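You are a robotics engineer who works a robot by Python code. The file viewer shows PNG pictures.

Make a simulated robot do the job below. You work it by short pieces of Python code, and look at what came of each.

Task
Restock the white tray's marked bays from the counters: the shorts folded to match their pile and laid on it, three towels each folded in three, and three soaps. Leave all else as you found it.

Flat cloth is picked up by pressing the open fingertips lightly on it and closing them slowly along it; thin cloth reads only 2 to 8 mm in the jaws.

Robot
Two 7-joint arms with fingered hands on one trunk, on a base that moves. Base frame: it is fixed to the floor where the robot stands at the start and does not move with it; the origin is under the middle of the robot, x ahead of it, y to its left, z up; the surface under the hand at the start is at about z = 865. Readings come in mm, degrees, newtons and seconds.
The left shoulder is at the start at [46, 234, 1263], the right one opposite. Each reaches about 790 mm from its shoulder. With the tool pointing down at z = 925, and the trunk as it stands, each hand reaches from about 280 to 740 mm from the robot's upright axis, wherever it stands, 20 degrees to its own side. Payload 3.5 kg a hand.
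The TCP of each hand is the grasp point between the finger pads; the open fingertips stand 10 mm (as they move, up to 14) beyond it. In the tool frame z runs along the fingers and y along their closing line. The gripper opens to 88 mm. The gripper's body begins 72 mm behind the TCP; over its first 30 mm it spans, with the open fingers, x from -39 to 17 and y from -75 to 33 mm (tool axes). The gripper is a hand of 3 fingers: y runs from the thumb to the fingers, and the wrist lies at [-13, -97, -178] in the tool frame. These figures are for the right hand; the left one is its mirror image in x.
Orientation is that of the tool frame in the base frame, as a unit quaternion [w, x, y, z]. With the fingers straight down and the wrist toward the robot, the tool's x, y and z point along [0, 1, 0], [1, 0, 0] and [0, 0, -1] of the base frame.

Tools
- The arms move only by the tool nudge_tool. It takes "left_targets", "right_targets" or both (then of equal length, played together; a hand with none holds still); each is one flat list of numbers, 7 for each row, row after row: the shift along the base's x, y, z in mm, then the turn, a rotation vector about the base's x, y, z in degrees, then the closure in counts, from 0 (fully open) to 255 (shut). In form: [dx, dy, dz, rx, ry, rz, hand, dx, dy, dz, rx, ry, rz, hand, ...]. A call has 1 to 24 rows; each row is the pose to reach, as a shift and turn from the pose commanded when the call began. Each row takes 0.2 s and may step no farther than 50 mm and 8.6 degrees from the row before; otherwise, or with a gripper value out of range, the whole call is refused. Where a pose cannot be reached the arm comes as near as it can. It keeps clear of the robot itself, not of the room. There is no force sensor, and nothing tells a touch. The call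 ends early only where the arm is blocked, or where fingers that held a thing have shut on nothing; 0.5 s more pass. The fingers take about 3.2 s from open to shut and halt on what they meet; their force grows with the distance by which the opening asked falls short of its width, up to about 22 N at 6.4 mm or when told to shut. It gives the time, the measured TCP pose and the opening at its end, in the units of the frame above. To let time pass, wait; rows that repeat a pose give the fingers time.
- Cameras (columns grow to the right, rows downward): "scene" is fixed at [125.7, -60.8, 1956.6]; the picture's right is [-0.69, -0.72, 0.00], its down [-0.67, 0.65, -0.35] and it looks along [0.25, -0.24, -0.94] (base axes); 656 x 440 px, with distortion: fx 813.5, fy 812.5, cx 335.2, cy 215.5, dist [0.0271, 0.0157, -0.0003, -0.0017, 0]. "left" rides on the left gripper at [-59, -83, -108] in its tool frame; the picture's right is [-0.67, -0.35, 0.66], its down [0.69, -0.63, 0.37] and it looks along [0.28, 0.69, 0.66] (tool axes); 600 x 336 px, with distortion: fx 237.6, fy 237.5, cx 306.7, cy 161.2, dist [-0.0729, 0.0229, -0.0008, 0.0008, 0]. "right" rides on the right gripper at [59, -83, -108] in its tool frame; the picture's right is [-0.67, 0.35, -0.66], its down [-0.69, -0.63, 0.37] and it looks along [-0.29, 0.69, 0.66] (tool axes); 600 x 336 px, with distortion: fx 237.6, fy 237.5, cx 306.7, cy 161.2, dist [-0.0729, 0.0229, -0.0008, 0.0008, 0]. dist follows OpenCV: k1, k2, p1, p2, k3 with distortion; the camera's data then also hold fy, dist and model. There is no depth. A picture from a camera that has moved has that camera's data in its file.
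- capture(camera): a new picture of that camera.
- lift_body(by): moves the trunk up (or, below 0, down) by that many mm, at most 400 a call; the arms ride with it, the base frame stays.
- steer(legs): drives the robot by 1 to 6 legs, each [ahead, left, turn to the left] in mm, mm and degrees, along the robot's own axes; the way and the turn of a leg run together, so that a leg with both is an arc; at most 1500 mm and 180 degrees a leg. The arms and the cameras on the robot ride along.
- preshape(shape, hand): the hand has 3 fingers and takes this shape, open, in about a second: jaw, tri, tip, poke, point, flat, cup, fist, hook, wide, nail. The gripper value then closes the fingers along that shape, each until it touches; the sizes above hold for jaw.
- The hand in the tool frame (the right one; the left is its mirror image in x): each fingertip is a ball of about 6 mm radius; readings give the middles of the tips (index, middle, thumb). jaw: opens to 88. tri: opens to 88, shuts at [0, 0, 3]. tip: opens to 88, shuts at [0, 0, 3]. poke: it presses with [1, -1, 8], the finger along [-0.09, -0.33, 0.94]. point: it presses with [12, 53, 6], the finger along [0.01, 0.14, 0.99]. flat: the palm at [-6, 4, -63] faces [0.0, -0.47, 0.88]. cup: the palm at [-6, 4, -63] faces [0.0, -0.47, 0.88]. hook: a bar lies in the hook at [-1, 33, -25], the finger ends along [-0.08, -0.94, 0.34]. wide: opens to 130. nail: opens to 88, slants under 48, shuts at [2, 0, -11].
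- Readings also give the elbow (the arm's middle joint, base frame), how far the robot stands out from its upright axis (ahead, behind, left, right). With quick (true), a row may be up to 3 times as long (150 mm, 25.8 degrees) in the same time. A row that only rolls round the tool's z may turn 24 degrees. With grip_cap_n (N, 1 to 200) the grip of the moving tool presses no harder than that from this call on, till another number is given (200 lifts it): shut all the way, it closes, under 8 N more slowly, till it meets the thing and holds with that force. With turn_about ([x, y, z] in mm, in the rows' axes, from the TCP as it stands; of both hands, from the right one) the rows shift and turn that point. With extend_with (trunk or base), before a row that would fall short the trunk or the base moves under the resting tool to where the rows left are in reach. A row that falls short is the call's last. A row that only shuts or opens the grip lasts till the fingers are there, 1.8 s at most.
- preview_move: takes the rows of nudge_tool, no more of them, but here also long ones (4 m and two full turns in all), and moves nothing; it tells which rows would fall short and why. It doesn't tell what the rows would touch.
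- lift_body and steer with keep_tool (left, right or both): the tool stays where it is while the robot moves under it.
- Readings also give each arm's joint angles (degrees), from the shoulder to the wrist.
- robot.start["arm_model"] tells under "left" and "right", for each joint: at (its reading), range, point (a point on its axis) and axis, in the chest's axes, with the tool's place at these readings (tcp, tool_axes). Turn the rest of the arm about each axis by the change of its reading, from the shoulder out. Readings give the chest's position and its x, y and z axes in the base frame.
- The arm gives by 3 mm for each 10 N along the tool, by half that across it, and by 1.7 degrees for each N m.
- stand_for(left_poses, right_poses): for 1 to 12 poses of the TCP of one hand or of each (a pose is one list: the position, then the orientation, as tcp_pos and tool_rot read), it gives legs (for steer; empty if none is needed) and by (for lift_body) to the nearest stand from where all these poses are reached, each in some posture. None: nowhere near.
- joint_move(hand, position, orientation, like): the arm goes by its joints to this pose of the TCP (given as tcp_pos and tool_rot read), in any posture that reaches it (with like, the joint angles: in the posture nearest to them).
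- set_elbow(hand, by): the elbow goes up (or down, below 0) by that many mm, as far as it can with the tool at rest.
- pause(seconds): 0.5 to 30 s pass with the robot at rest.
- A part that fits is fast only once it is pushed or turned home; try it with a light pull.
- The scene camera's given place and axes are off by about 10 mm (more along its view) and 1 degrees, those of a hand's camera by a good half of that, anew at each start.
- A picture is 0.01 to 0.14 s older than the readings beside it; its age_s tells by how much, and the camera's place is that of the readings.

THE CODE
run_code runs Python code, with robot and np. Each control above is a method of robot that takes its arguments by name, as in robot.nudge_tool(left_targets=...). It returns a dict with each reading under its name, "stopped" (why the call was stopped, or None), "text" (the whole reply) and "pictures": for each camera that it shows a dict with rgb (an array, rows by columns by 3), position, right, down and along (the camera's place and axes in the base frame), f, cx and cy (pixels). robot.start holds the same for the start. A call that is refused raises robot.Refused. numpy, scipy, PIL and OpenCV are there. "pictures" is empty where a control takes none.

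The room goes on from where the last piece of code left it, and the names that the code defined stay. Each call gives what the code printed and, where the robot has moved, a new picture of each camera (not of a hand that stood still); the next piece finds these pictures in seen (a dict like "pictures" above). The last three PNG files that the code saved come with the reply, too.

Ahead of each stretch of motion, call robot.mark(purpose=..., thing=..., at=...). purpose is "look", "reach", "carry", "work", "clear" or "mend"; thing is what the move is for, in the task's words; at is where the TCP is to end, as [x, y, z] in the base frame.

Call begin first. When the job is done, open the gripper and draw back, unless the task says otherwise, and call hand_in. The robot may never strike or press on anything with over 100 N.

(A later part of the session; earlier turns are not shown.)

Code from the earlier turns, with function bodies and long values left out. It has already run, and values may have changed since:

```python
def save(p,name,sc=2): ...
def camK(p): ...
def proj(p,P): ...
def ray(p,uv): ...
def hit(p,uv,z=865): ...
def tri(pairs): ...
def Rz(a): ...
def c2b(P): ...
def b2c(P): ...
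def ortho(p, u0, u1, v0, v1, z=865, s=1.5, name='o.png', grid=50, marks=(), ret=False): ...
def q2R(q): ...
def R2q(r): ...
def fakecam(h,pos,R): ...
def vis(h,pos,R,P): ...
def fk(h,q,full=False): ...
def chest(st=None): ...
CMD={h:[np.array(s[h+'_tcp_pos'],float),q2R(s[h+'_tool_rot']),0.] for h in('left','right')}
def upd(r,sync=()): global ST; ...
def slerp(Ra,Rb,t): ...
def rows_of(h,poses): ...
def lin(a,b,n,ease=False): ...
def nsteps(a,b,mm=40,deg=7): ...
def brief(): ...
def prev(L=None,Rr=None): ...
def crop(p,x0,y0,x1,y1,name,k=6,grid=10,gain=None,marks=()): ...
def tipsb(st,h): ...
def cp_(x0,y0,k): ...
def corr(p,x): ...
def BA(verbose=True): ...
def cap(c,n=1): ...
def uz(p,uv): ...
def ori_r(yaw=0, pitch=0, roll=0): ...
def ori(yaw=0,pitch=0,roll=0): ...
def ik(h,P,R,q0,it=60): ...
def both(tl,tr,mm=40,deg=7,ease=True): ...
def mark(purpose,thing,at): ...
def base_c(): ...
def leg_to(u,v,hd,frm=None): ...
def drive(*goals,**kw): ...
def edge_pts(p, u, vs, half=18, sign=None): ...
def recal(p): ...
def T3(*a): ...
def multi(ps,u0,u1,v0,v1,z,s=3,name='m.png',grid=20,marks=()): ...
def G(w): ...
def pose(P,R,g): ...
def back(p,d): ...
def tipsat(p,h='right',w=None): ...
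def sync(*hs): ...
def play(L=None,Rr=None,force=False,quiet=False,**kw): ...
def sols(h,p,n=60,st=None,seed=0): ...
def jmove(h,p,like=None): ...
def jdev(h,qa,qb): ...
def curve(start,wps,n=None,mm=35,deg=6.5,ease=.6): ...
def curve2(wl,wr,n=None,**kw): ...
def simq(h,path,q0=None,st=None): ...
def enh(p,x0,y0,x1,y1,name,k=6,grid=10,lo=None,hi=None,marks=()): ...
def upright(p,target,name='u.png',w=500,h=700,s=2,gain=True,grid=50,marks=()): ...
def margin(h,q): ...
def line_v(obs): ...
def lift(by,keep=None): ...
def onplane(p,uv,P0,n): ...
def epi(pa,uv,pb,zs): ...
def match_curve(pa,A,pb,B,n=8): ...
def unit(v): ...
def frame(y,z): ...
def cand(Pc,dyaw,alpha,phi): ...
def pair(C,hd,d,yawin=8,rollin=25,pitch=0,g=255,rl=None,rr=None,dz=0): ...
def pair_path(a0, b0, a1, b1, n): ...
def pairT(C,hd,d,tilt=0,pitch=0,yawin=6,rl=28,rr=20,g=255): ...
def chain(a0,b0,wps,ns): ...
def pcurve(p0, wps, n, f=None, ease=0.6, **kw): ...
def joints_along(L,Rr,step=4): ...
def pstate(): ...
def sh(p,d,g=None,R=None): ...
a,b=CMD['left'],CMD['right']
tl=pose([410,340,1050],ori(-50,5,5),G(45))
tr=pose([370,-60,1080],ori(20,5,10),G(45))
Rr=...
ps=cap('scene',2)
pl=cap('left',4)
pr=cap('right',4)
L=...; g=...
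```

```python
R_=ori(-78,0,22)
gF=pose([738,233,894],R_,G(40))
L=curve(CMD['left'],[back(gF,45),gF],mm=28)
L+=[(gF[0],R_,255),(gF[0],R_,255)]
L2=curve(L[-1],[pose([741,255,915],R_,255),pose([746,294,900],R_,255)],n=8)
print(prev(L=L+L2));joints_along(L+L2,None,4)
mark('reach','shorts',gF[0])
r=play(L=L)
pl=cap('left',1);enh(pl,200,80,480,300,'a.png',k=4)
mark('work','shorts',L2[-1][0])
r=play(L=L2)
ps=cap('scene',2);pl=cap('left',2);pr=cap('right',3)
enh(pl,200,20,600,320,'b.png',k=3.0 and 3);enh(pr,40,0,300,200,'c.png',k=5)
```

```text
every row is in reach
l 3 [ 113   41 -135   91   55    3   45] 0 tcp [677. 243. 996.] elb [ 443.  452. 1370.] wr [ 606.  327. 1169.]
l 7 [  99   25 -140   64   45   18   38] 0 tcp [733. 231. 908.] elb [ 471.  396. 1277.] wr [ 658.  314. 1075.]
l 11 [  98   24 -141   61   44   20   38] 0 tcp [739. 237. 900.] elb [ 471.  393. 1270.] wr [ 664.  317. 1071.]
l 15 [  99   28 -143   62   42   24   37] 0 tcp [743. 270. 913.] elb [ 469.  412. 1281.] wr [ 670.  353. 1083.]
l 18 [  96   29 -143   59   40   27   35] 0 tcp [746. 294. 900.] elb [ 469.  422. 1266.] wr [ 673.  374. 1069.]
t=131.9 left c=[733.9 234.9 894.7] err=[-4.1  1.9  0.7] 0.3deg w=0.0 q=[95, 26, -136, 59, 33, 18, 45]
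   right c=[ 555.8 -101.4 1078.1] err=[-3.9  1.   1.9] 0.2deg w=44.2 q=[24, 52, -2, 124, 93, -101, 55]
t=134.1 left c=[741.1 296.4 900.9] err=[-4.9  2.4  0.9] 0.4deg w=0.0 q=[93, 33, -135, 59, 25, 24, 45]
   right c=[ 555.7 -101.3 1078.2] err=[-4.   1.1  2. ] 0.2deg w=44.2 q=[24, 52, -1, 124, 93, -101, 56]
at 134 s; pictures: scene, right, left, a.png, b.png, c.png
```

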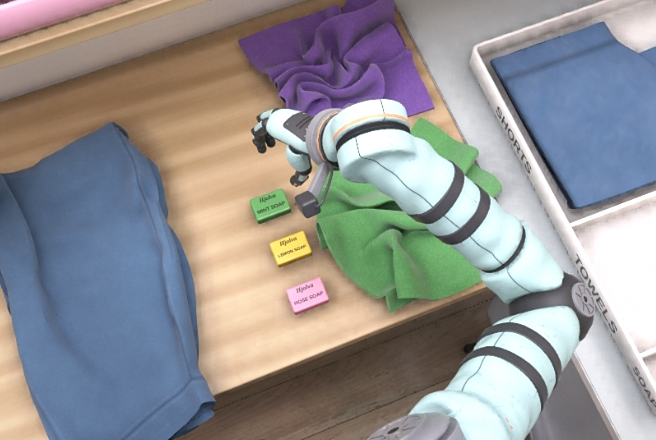

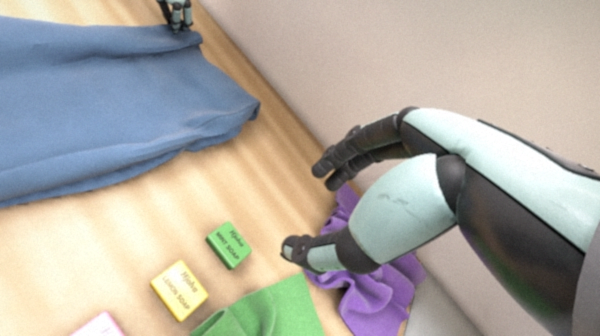

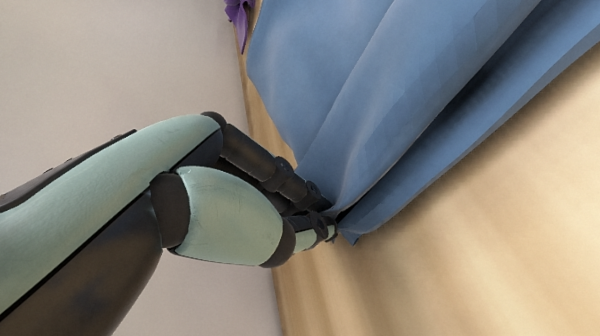

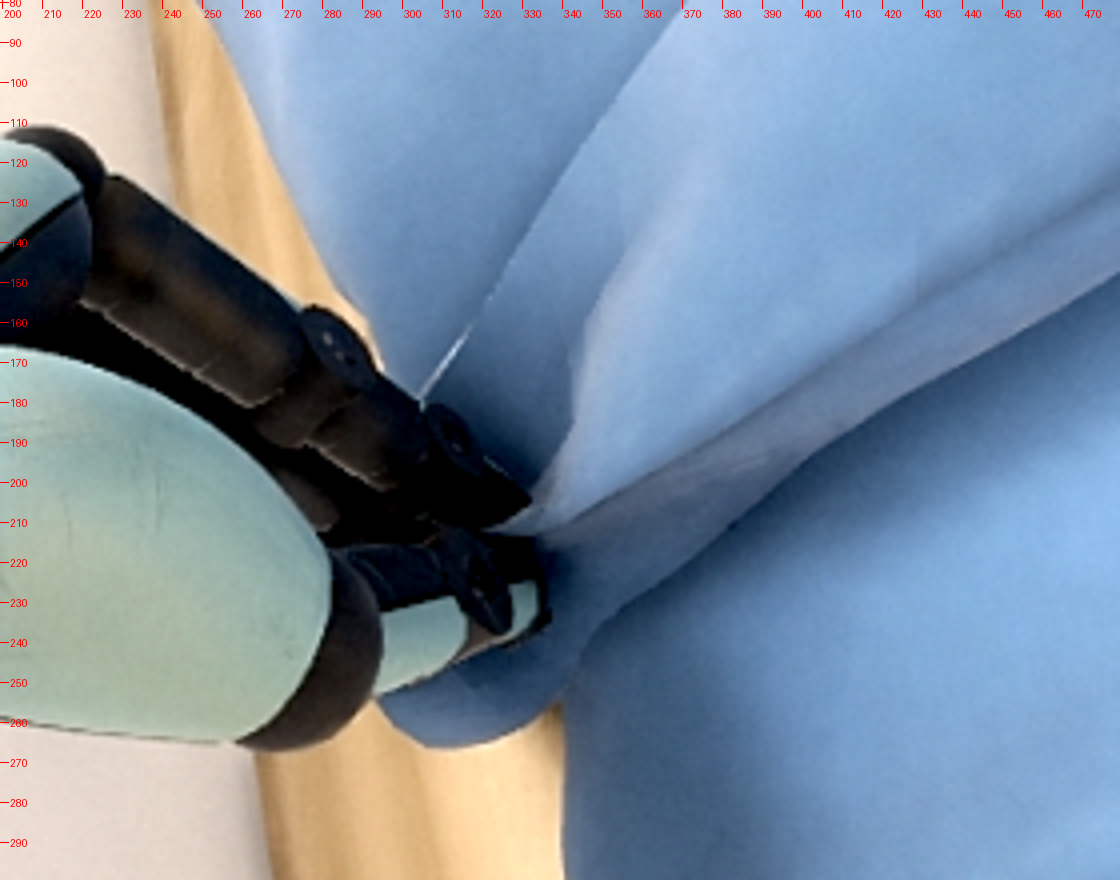

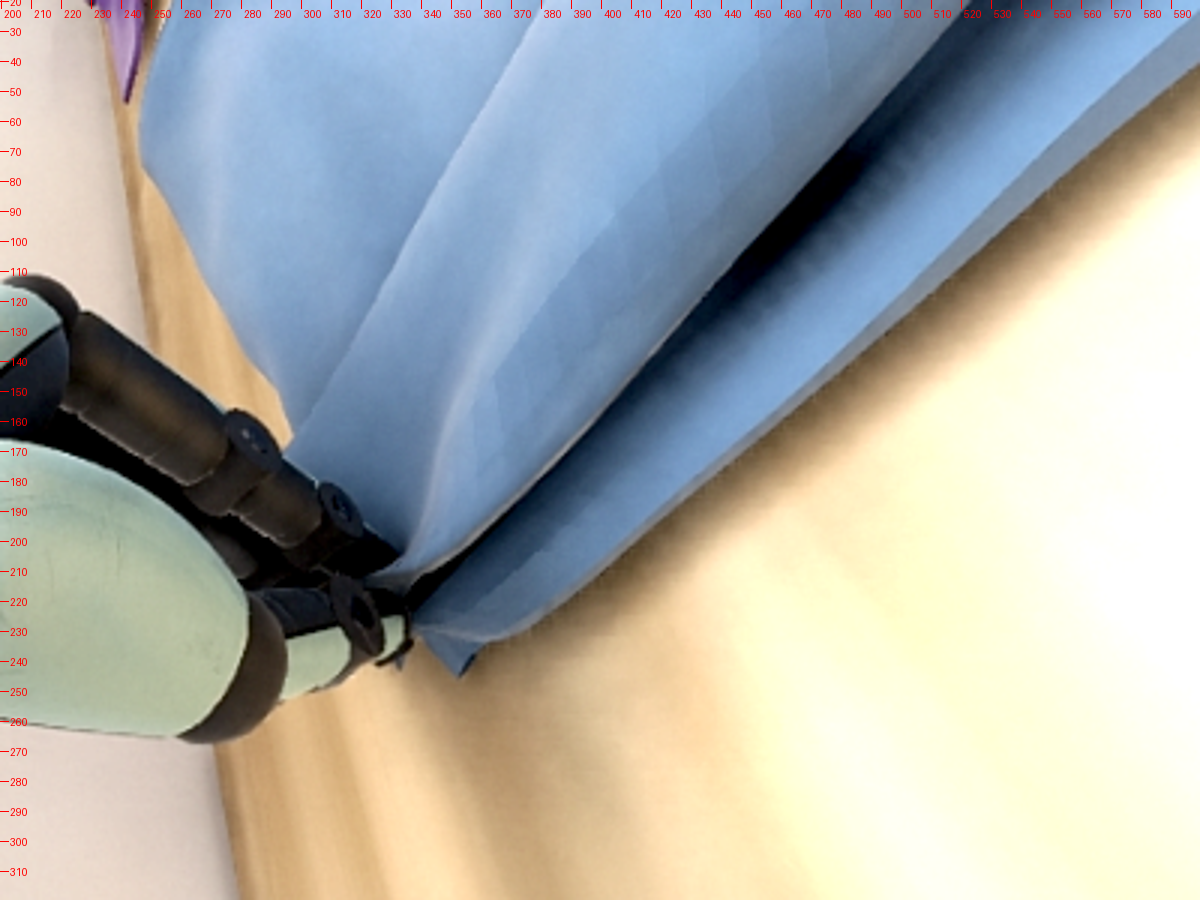

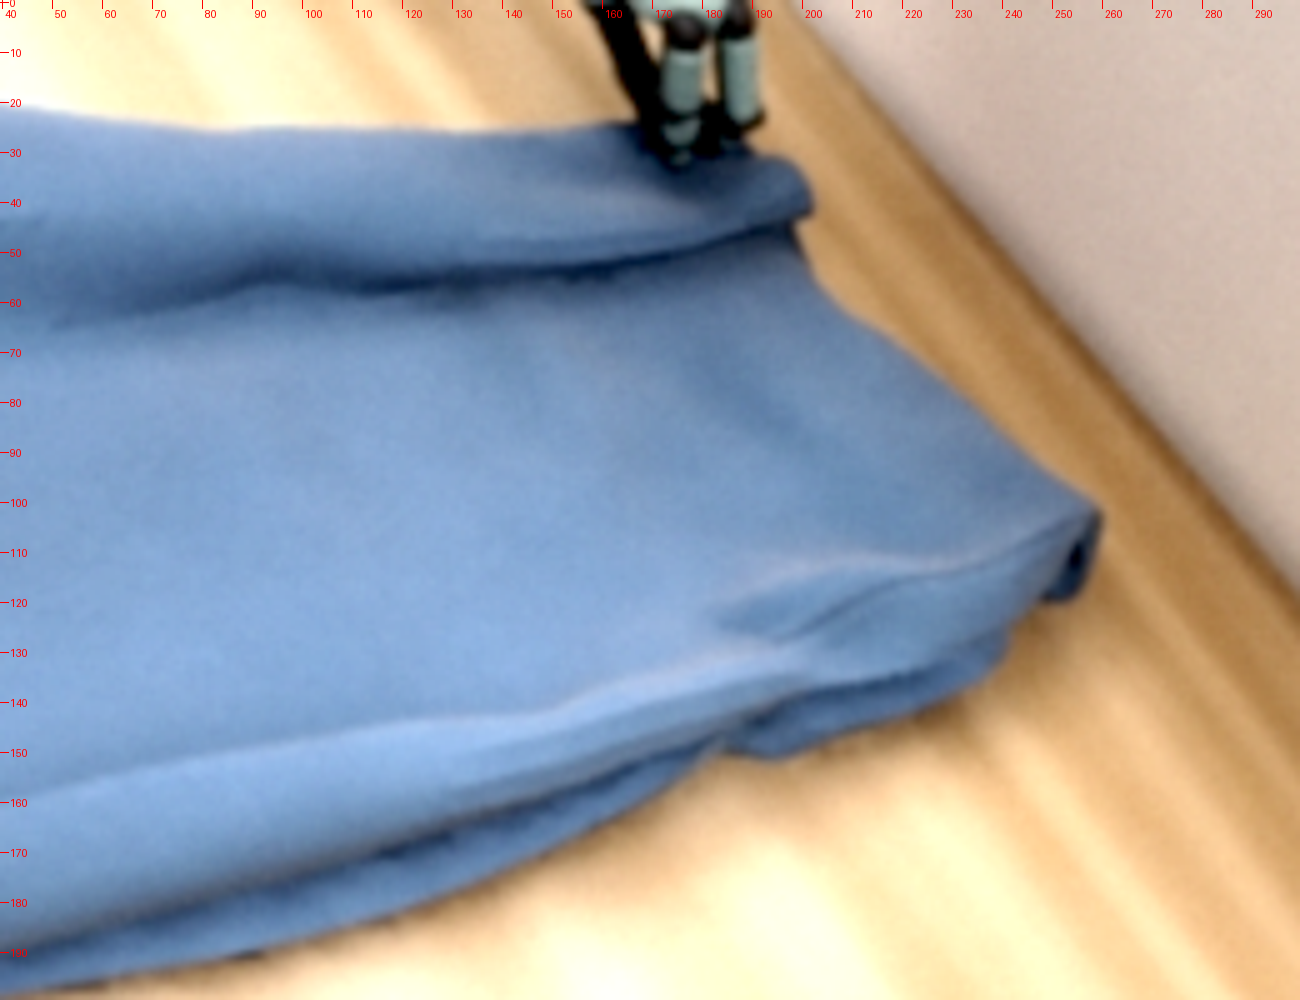

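```python
ortho(ps,300,850,-20,330,z=890,s=2.4,name='o.png')
enh(ps,80,105,200,260,'a.png',k=7)
print('outer corner',T3((ps,(113,122)),(pr,(259,102))))
print('seam kink',T3((ps,(150,190)),(pr,(196,127))))
```

```text
outer corner (array([785.7,  85.3, 906.2]), array([1.1, 1.1]))
seam kink (array([649.2,  68.5, 912.5]), array([10.1, 10.1]))
at 134 s; pictures: o.png, a.png
```

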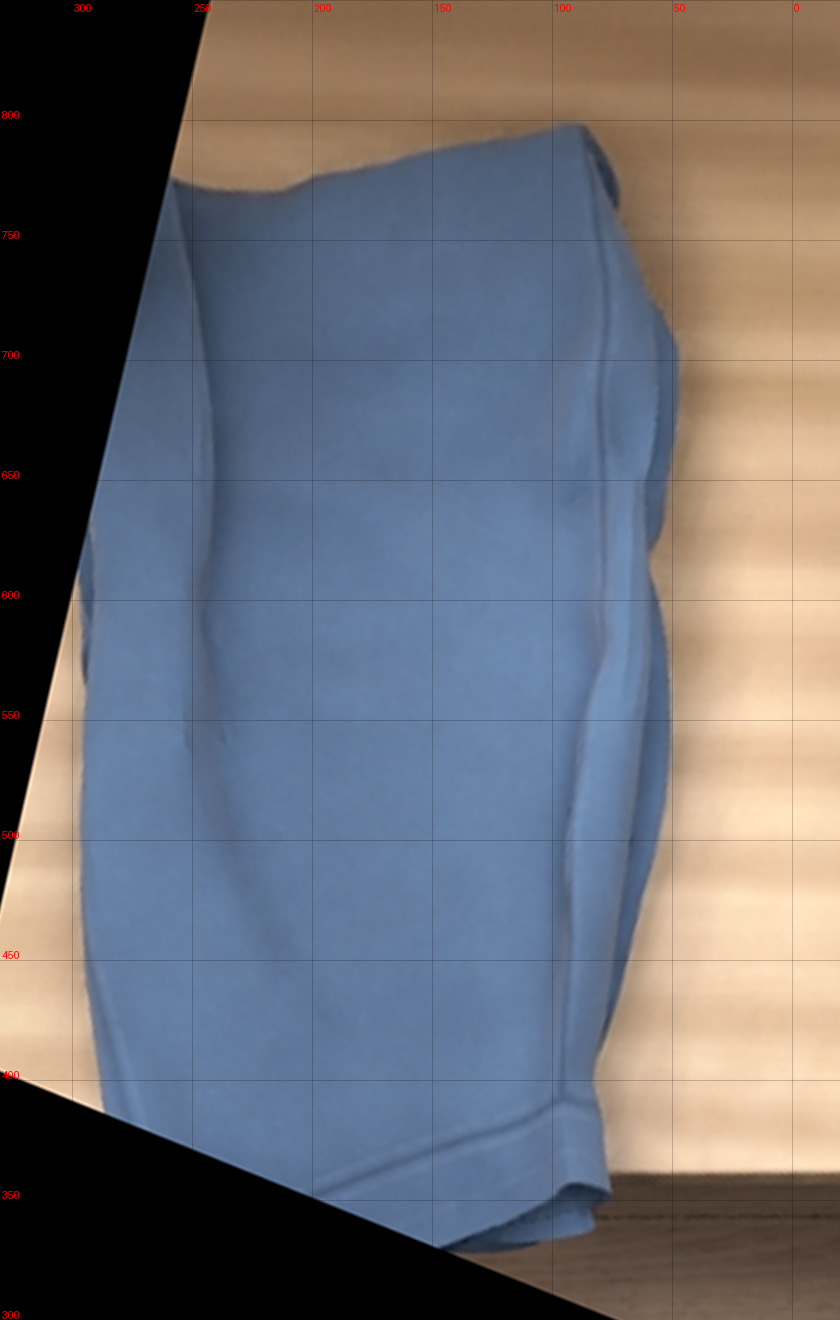

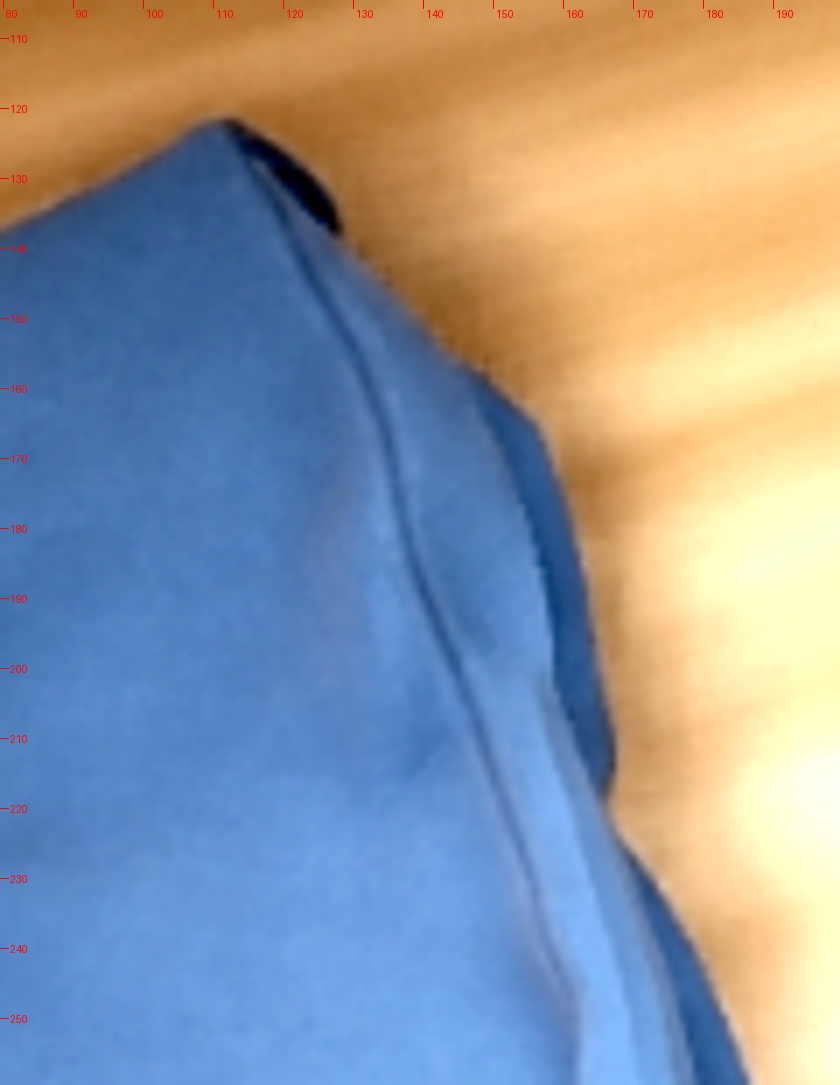

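```python
sync('left','right')
R2=ori(78,0,-22)
gG=pose([733,75,897],R2,G(38))
Rr=curve(CMD['right'],[back(gG,50),gG],mm=30)
Rr+=[(gG[0],R2,255),(gG[0],R2,255)]
print(prev(Rr=Rr));joints_along(None,Rr,5)
mark('reach','shorts',gG[0])
r=play(Rr=Rr)
pr=cap('right',2);enh(pr,130,60,420,300,'a.png',k=4)
a,b=CMD['left'],CMD['right']
L,Rr=curve2([sh(a,[-4,-3,40])],[sh(b,[-12,-26,48])],n=6)
mark('work','shorts',Rr[-1][0])
r=play(L,Rr)
ps=cap('scene',2);pl=cap('left',2);pr=cap('right',3)
enh(pl,200,0,600,320,'b.png',k=3);enh(pr,0,0,400,300,'c.png',k=3)
```

```text
every row is in reach
r 4 [ 41  34 -18 107  79 -96  28] 0 tcp [ 632.   11. 1047.] elb [ 355. -224. 1067.] wr [ 547.  -71. 1217.]
r 9 [ 49  21 -27  73  74 -76 -30] 0 tcp [711.  77. 951.] elb [ 390. -148. 1068.] wr [ 638.  -11. 1118.]
r 14 [ 51  16 -27  58  73 -66 -46] 0 tcp [733.  75. 897.] elb [ 396. -120. 1069.] wr [ 659.   -4. 1070.]
t=140.2 left c=[741.5 297.1 900.8] err=[ 0.4  0.7 -0.1] 0.0deg w=0.0 q=[93, 33, -135, 59, 25, 24, 45]
   right c=[732.7  75.7 897. ] err=[-0.3  0.7  0. ] 0.3deg w=0.0 q=[51, 17, -29, 60, 74, -66, -44]
t=141.6 left c=[738.  293.8 941.4] err=[0.9 0.4 0.5] 0.1deg w=0.0 q=[100, 36, -136, 66, 25, 23, 48]
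   right c=[721.1  49.4 945.7] err=[0.1 0.4 0.7] 0.3deg w=0.0 q=[49, 23, -26, 72, 77, -76, -36]
at 142 s; pictures: scene, right, left, a.png, b.png, c.png
```

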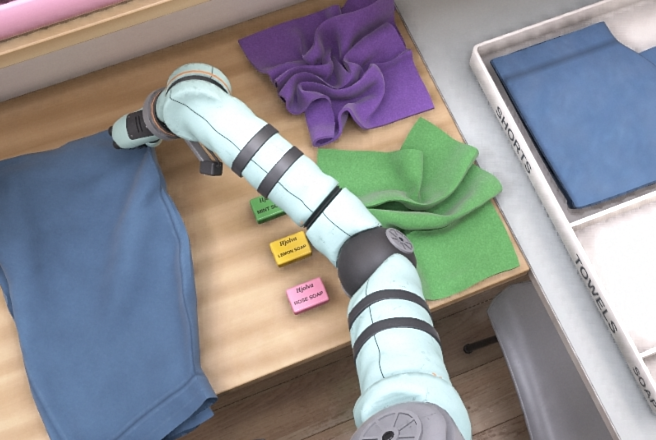

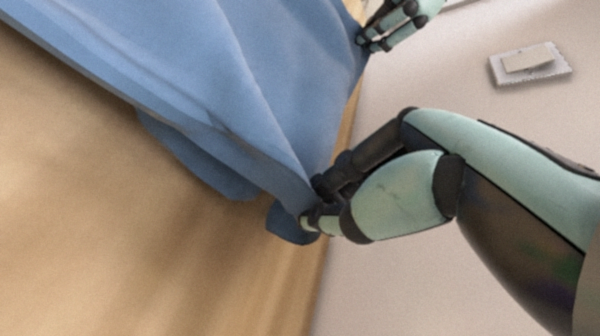

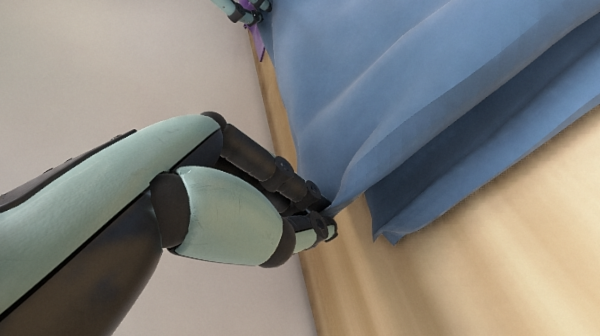

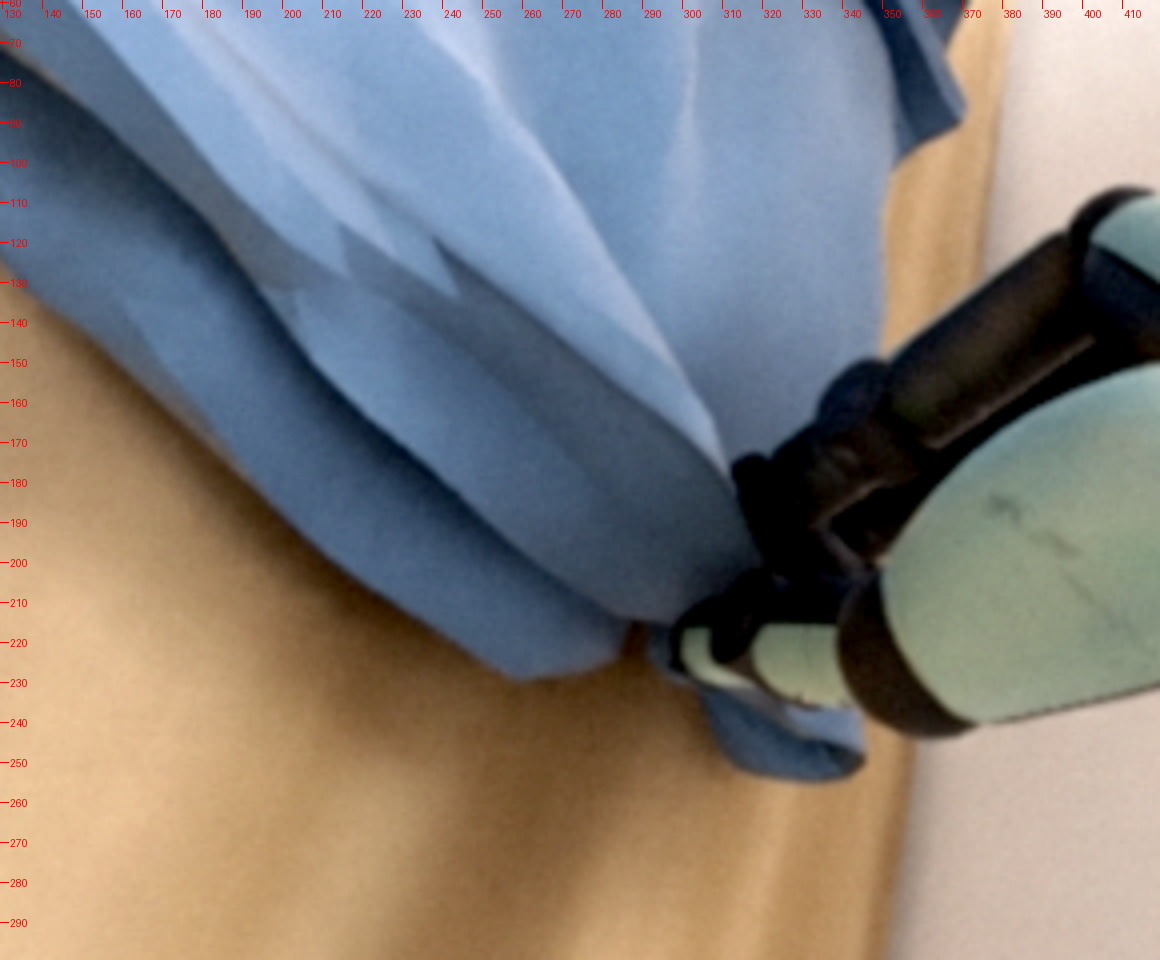

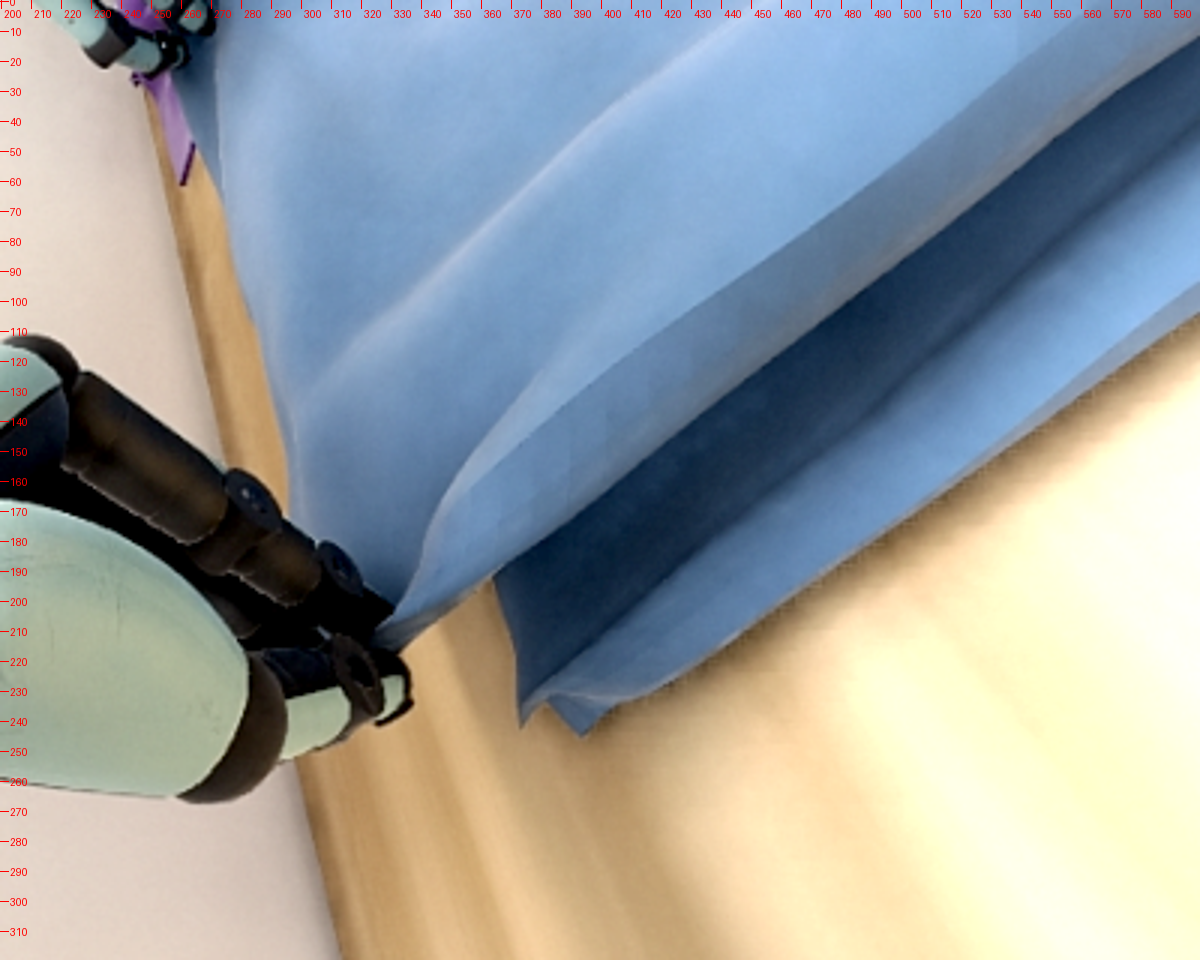

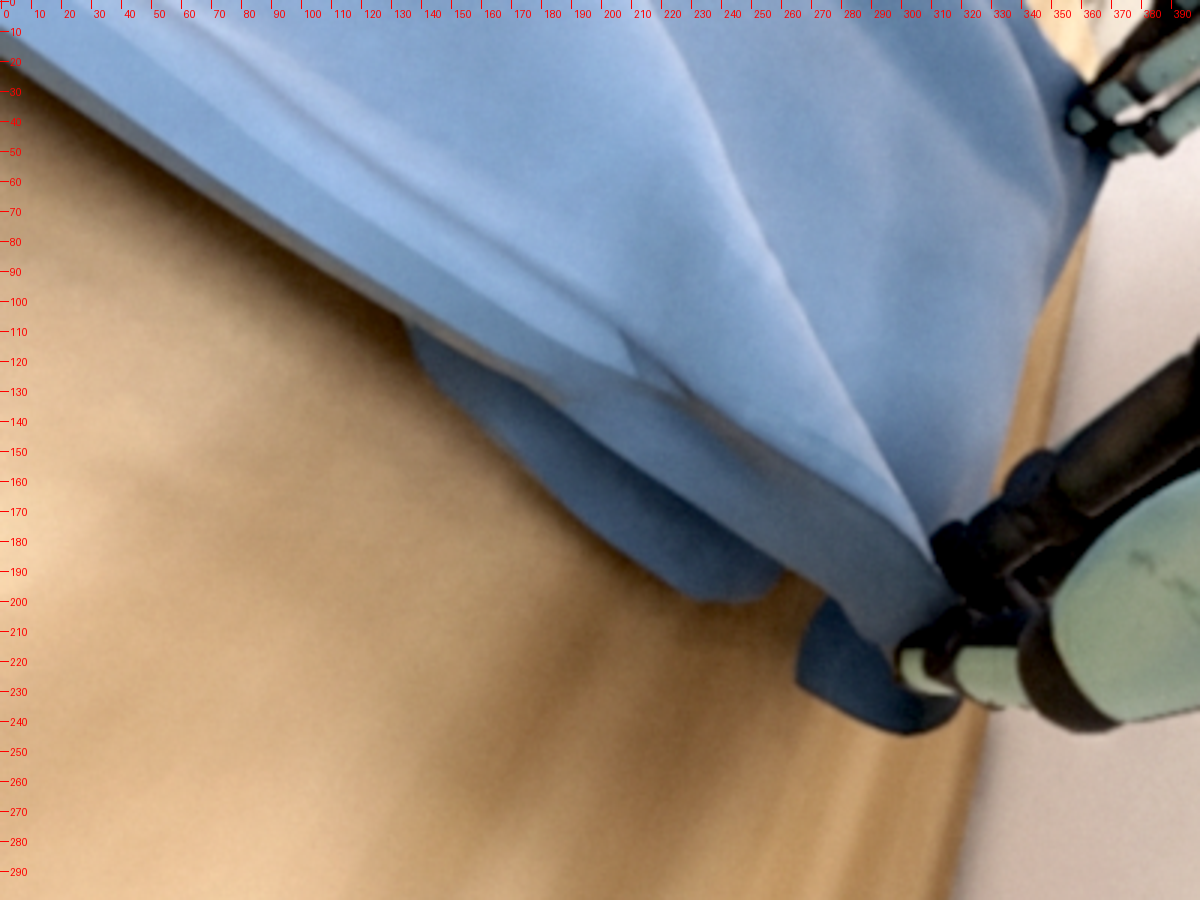

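```python
a,b=CMD['left'],CMD['right']
L,Rr=curve2([sh(a,[-12,0,45],R=ori(-78,0,35))],[sh(b,[-12,0,50],R=ori(78,0,-40))],n=5)
r=play(L,Rr)
ps=cap('scene',2);pl=cap('left',2);pr=cap('right',3)
enh(pl,200,0,600,320,'b.png',k=3);enh(pr,0,0,400,320,'c.png',k=3);ortho(ps,300,900,-20,330,z=890,s=2,name='o.png')
```

```text
t=143.9 left c=[726.  293.4 986.1] err=[ 0.9 -0.   0.2] 0.3deg w=0.0 q=[100, 49, -122, 86, 26, -3, 41]
   right c=[708.8  49.6 995.7] err=[-0.2  0.6  0.7] 0.1deg w=0.0 q=[42, 27, -27, 92, 61, -71, -32]
at 144 s; pictures: scene, right, left, b.png, c.png, o.png
```

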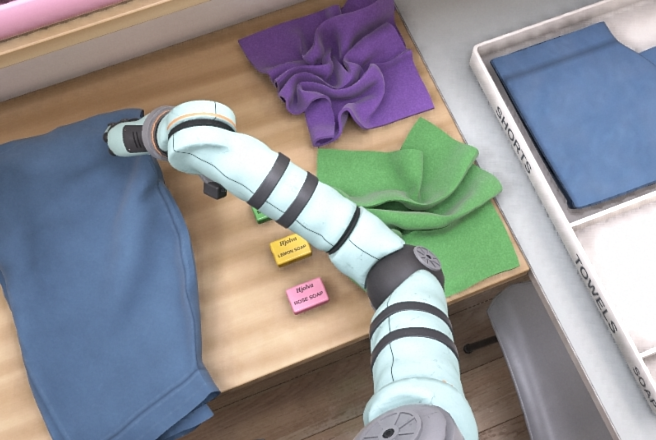

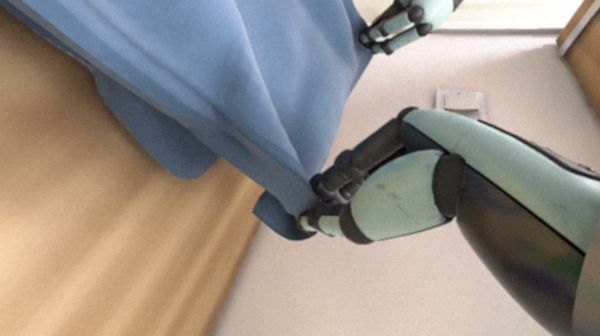

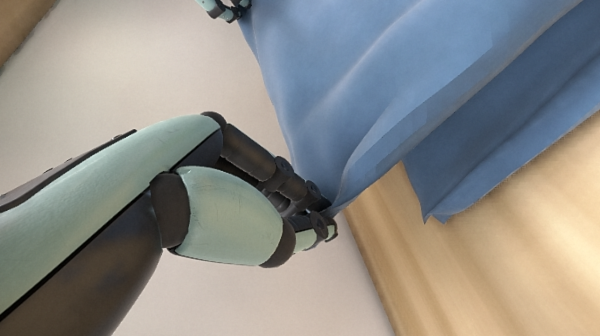

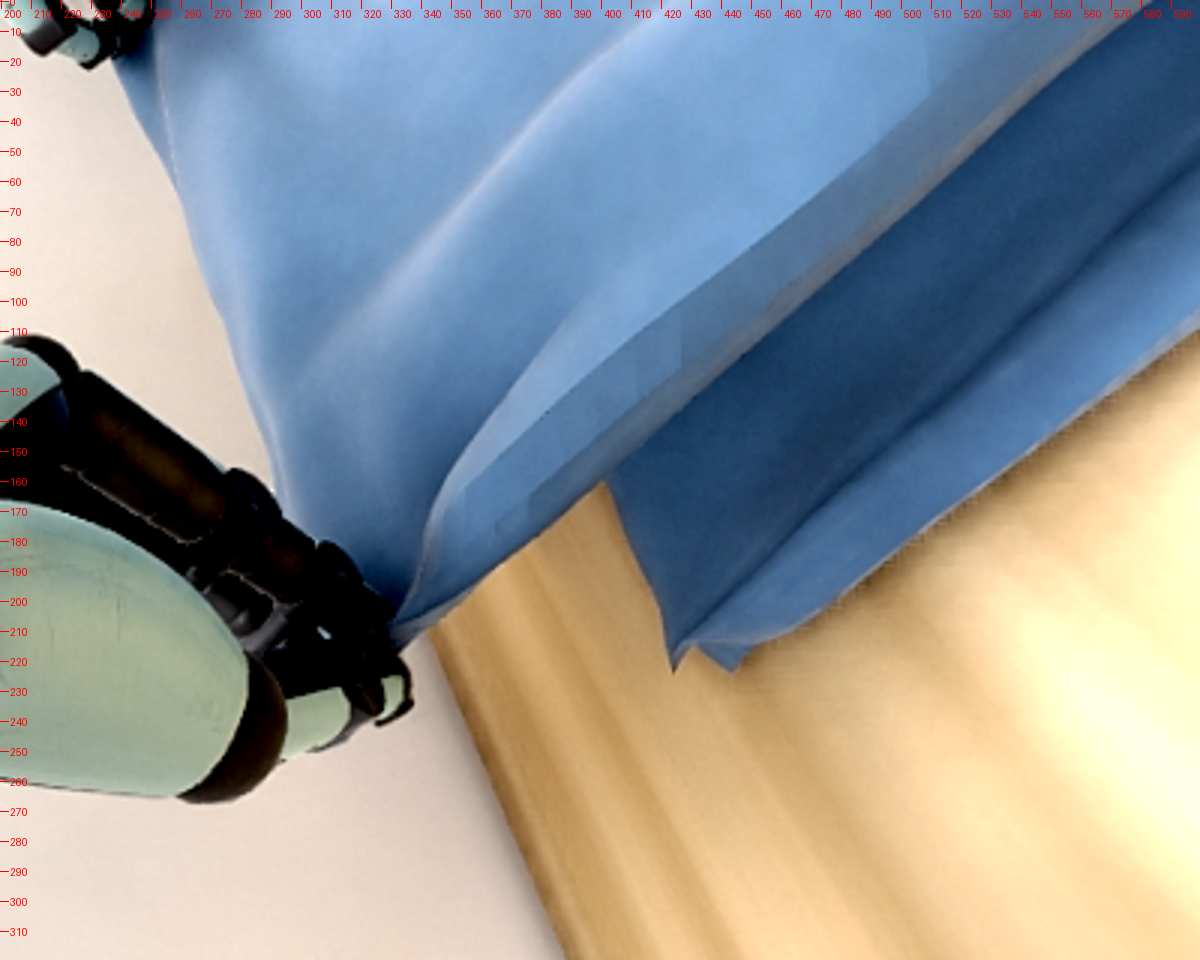

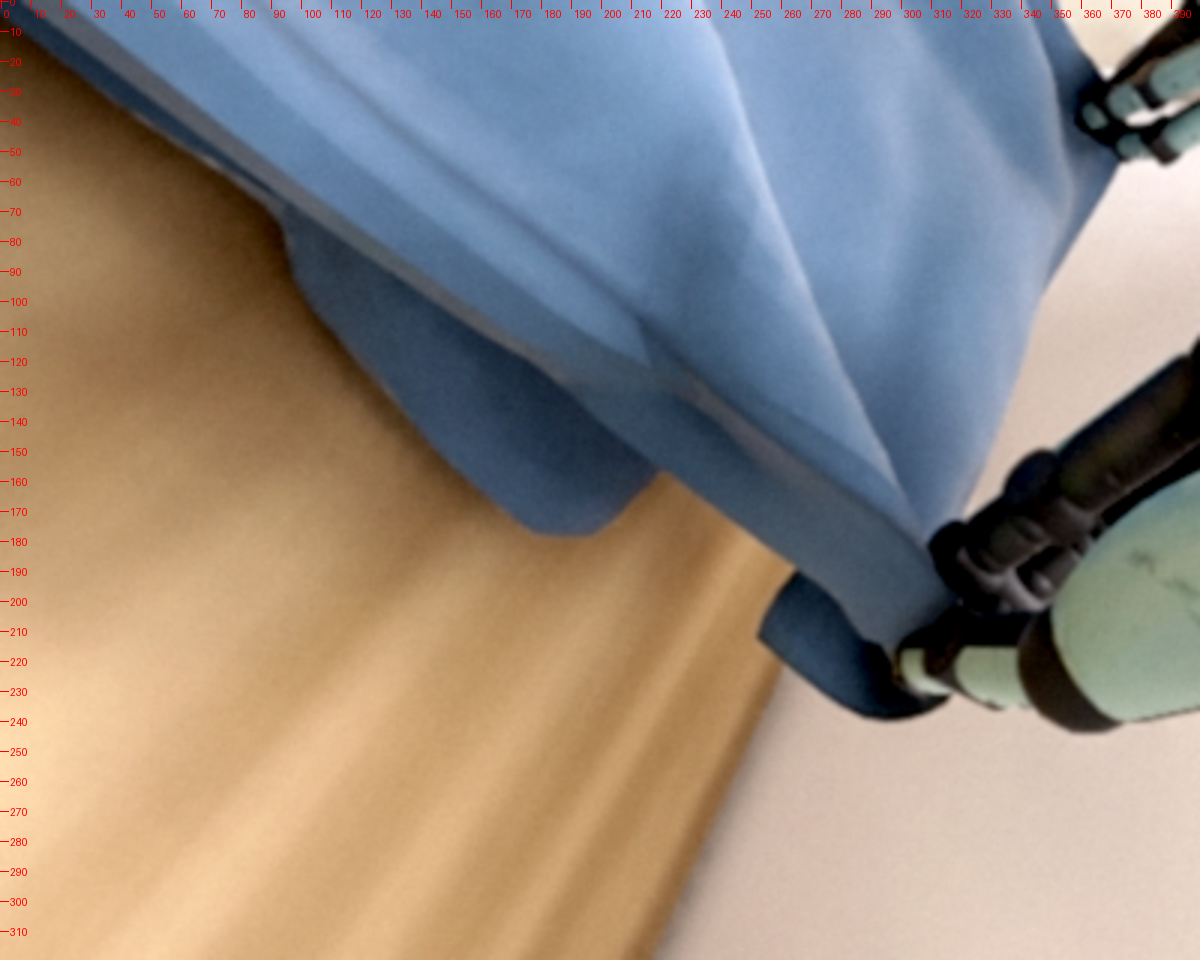

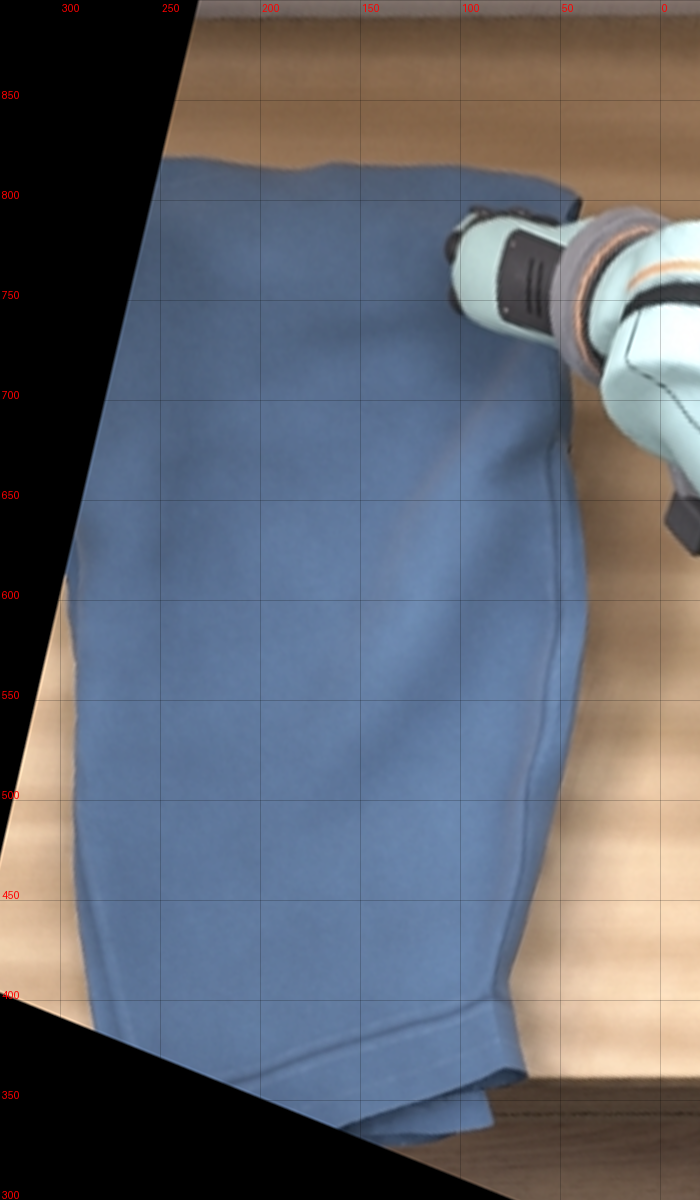

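```python
a,b=CMD['left'],CMD['right']
RLf=ori(-78,0,35);RRf=ori(78,0,-40)
L,Rr=curve2([pose([737,294,945],RLf,255),pose([730,295,920],RLf,255),pose([735,296,896],RLf,255)],[pose([722,49,946],RRf,255),pose([700,48,922],RRf,255),pose([690,47,899],RRf,255)],n=9,ease=.2)
mark('work','shorts',Rr[-1][0])
r=play(L,Rr)
ps=cap('scene',2);pl=cap('left',2);pr=cap('right',3)
enh(pl,200,0,600,320,'b.png',k=3);enh(pr,0,0,400,320,'c.png',k=3);ortho(ps,300,900,-20,330,z=890,s=2,name='o.png')
```

```text
t=146.3 left c=[735.2 295.4 896.9] err=[ 0.2 -0.6  0.9] 0.3deg w=0.0 q=[83, 43, -112, 73, 20, -2, 36]
   right c=[690.   48.1 900.8] err=[0.  1.1 1.8] 0.1deg w=0.0 q=[33, 24, -29, 88, 52, -57, -41]
at 146 s; pictures: scene, right, left, b.png, c.png, o.png
```

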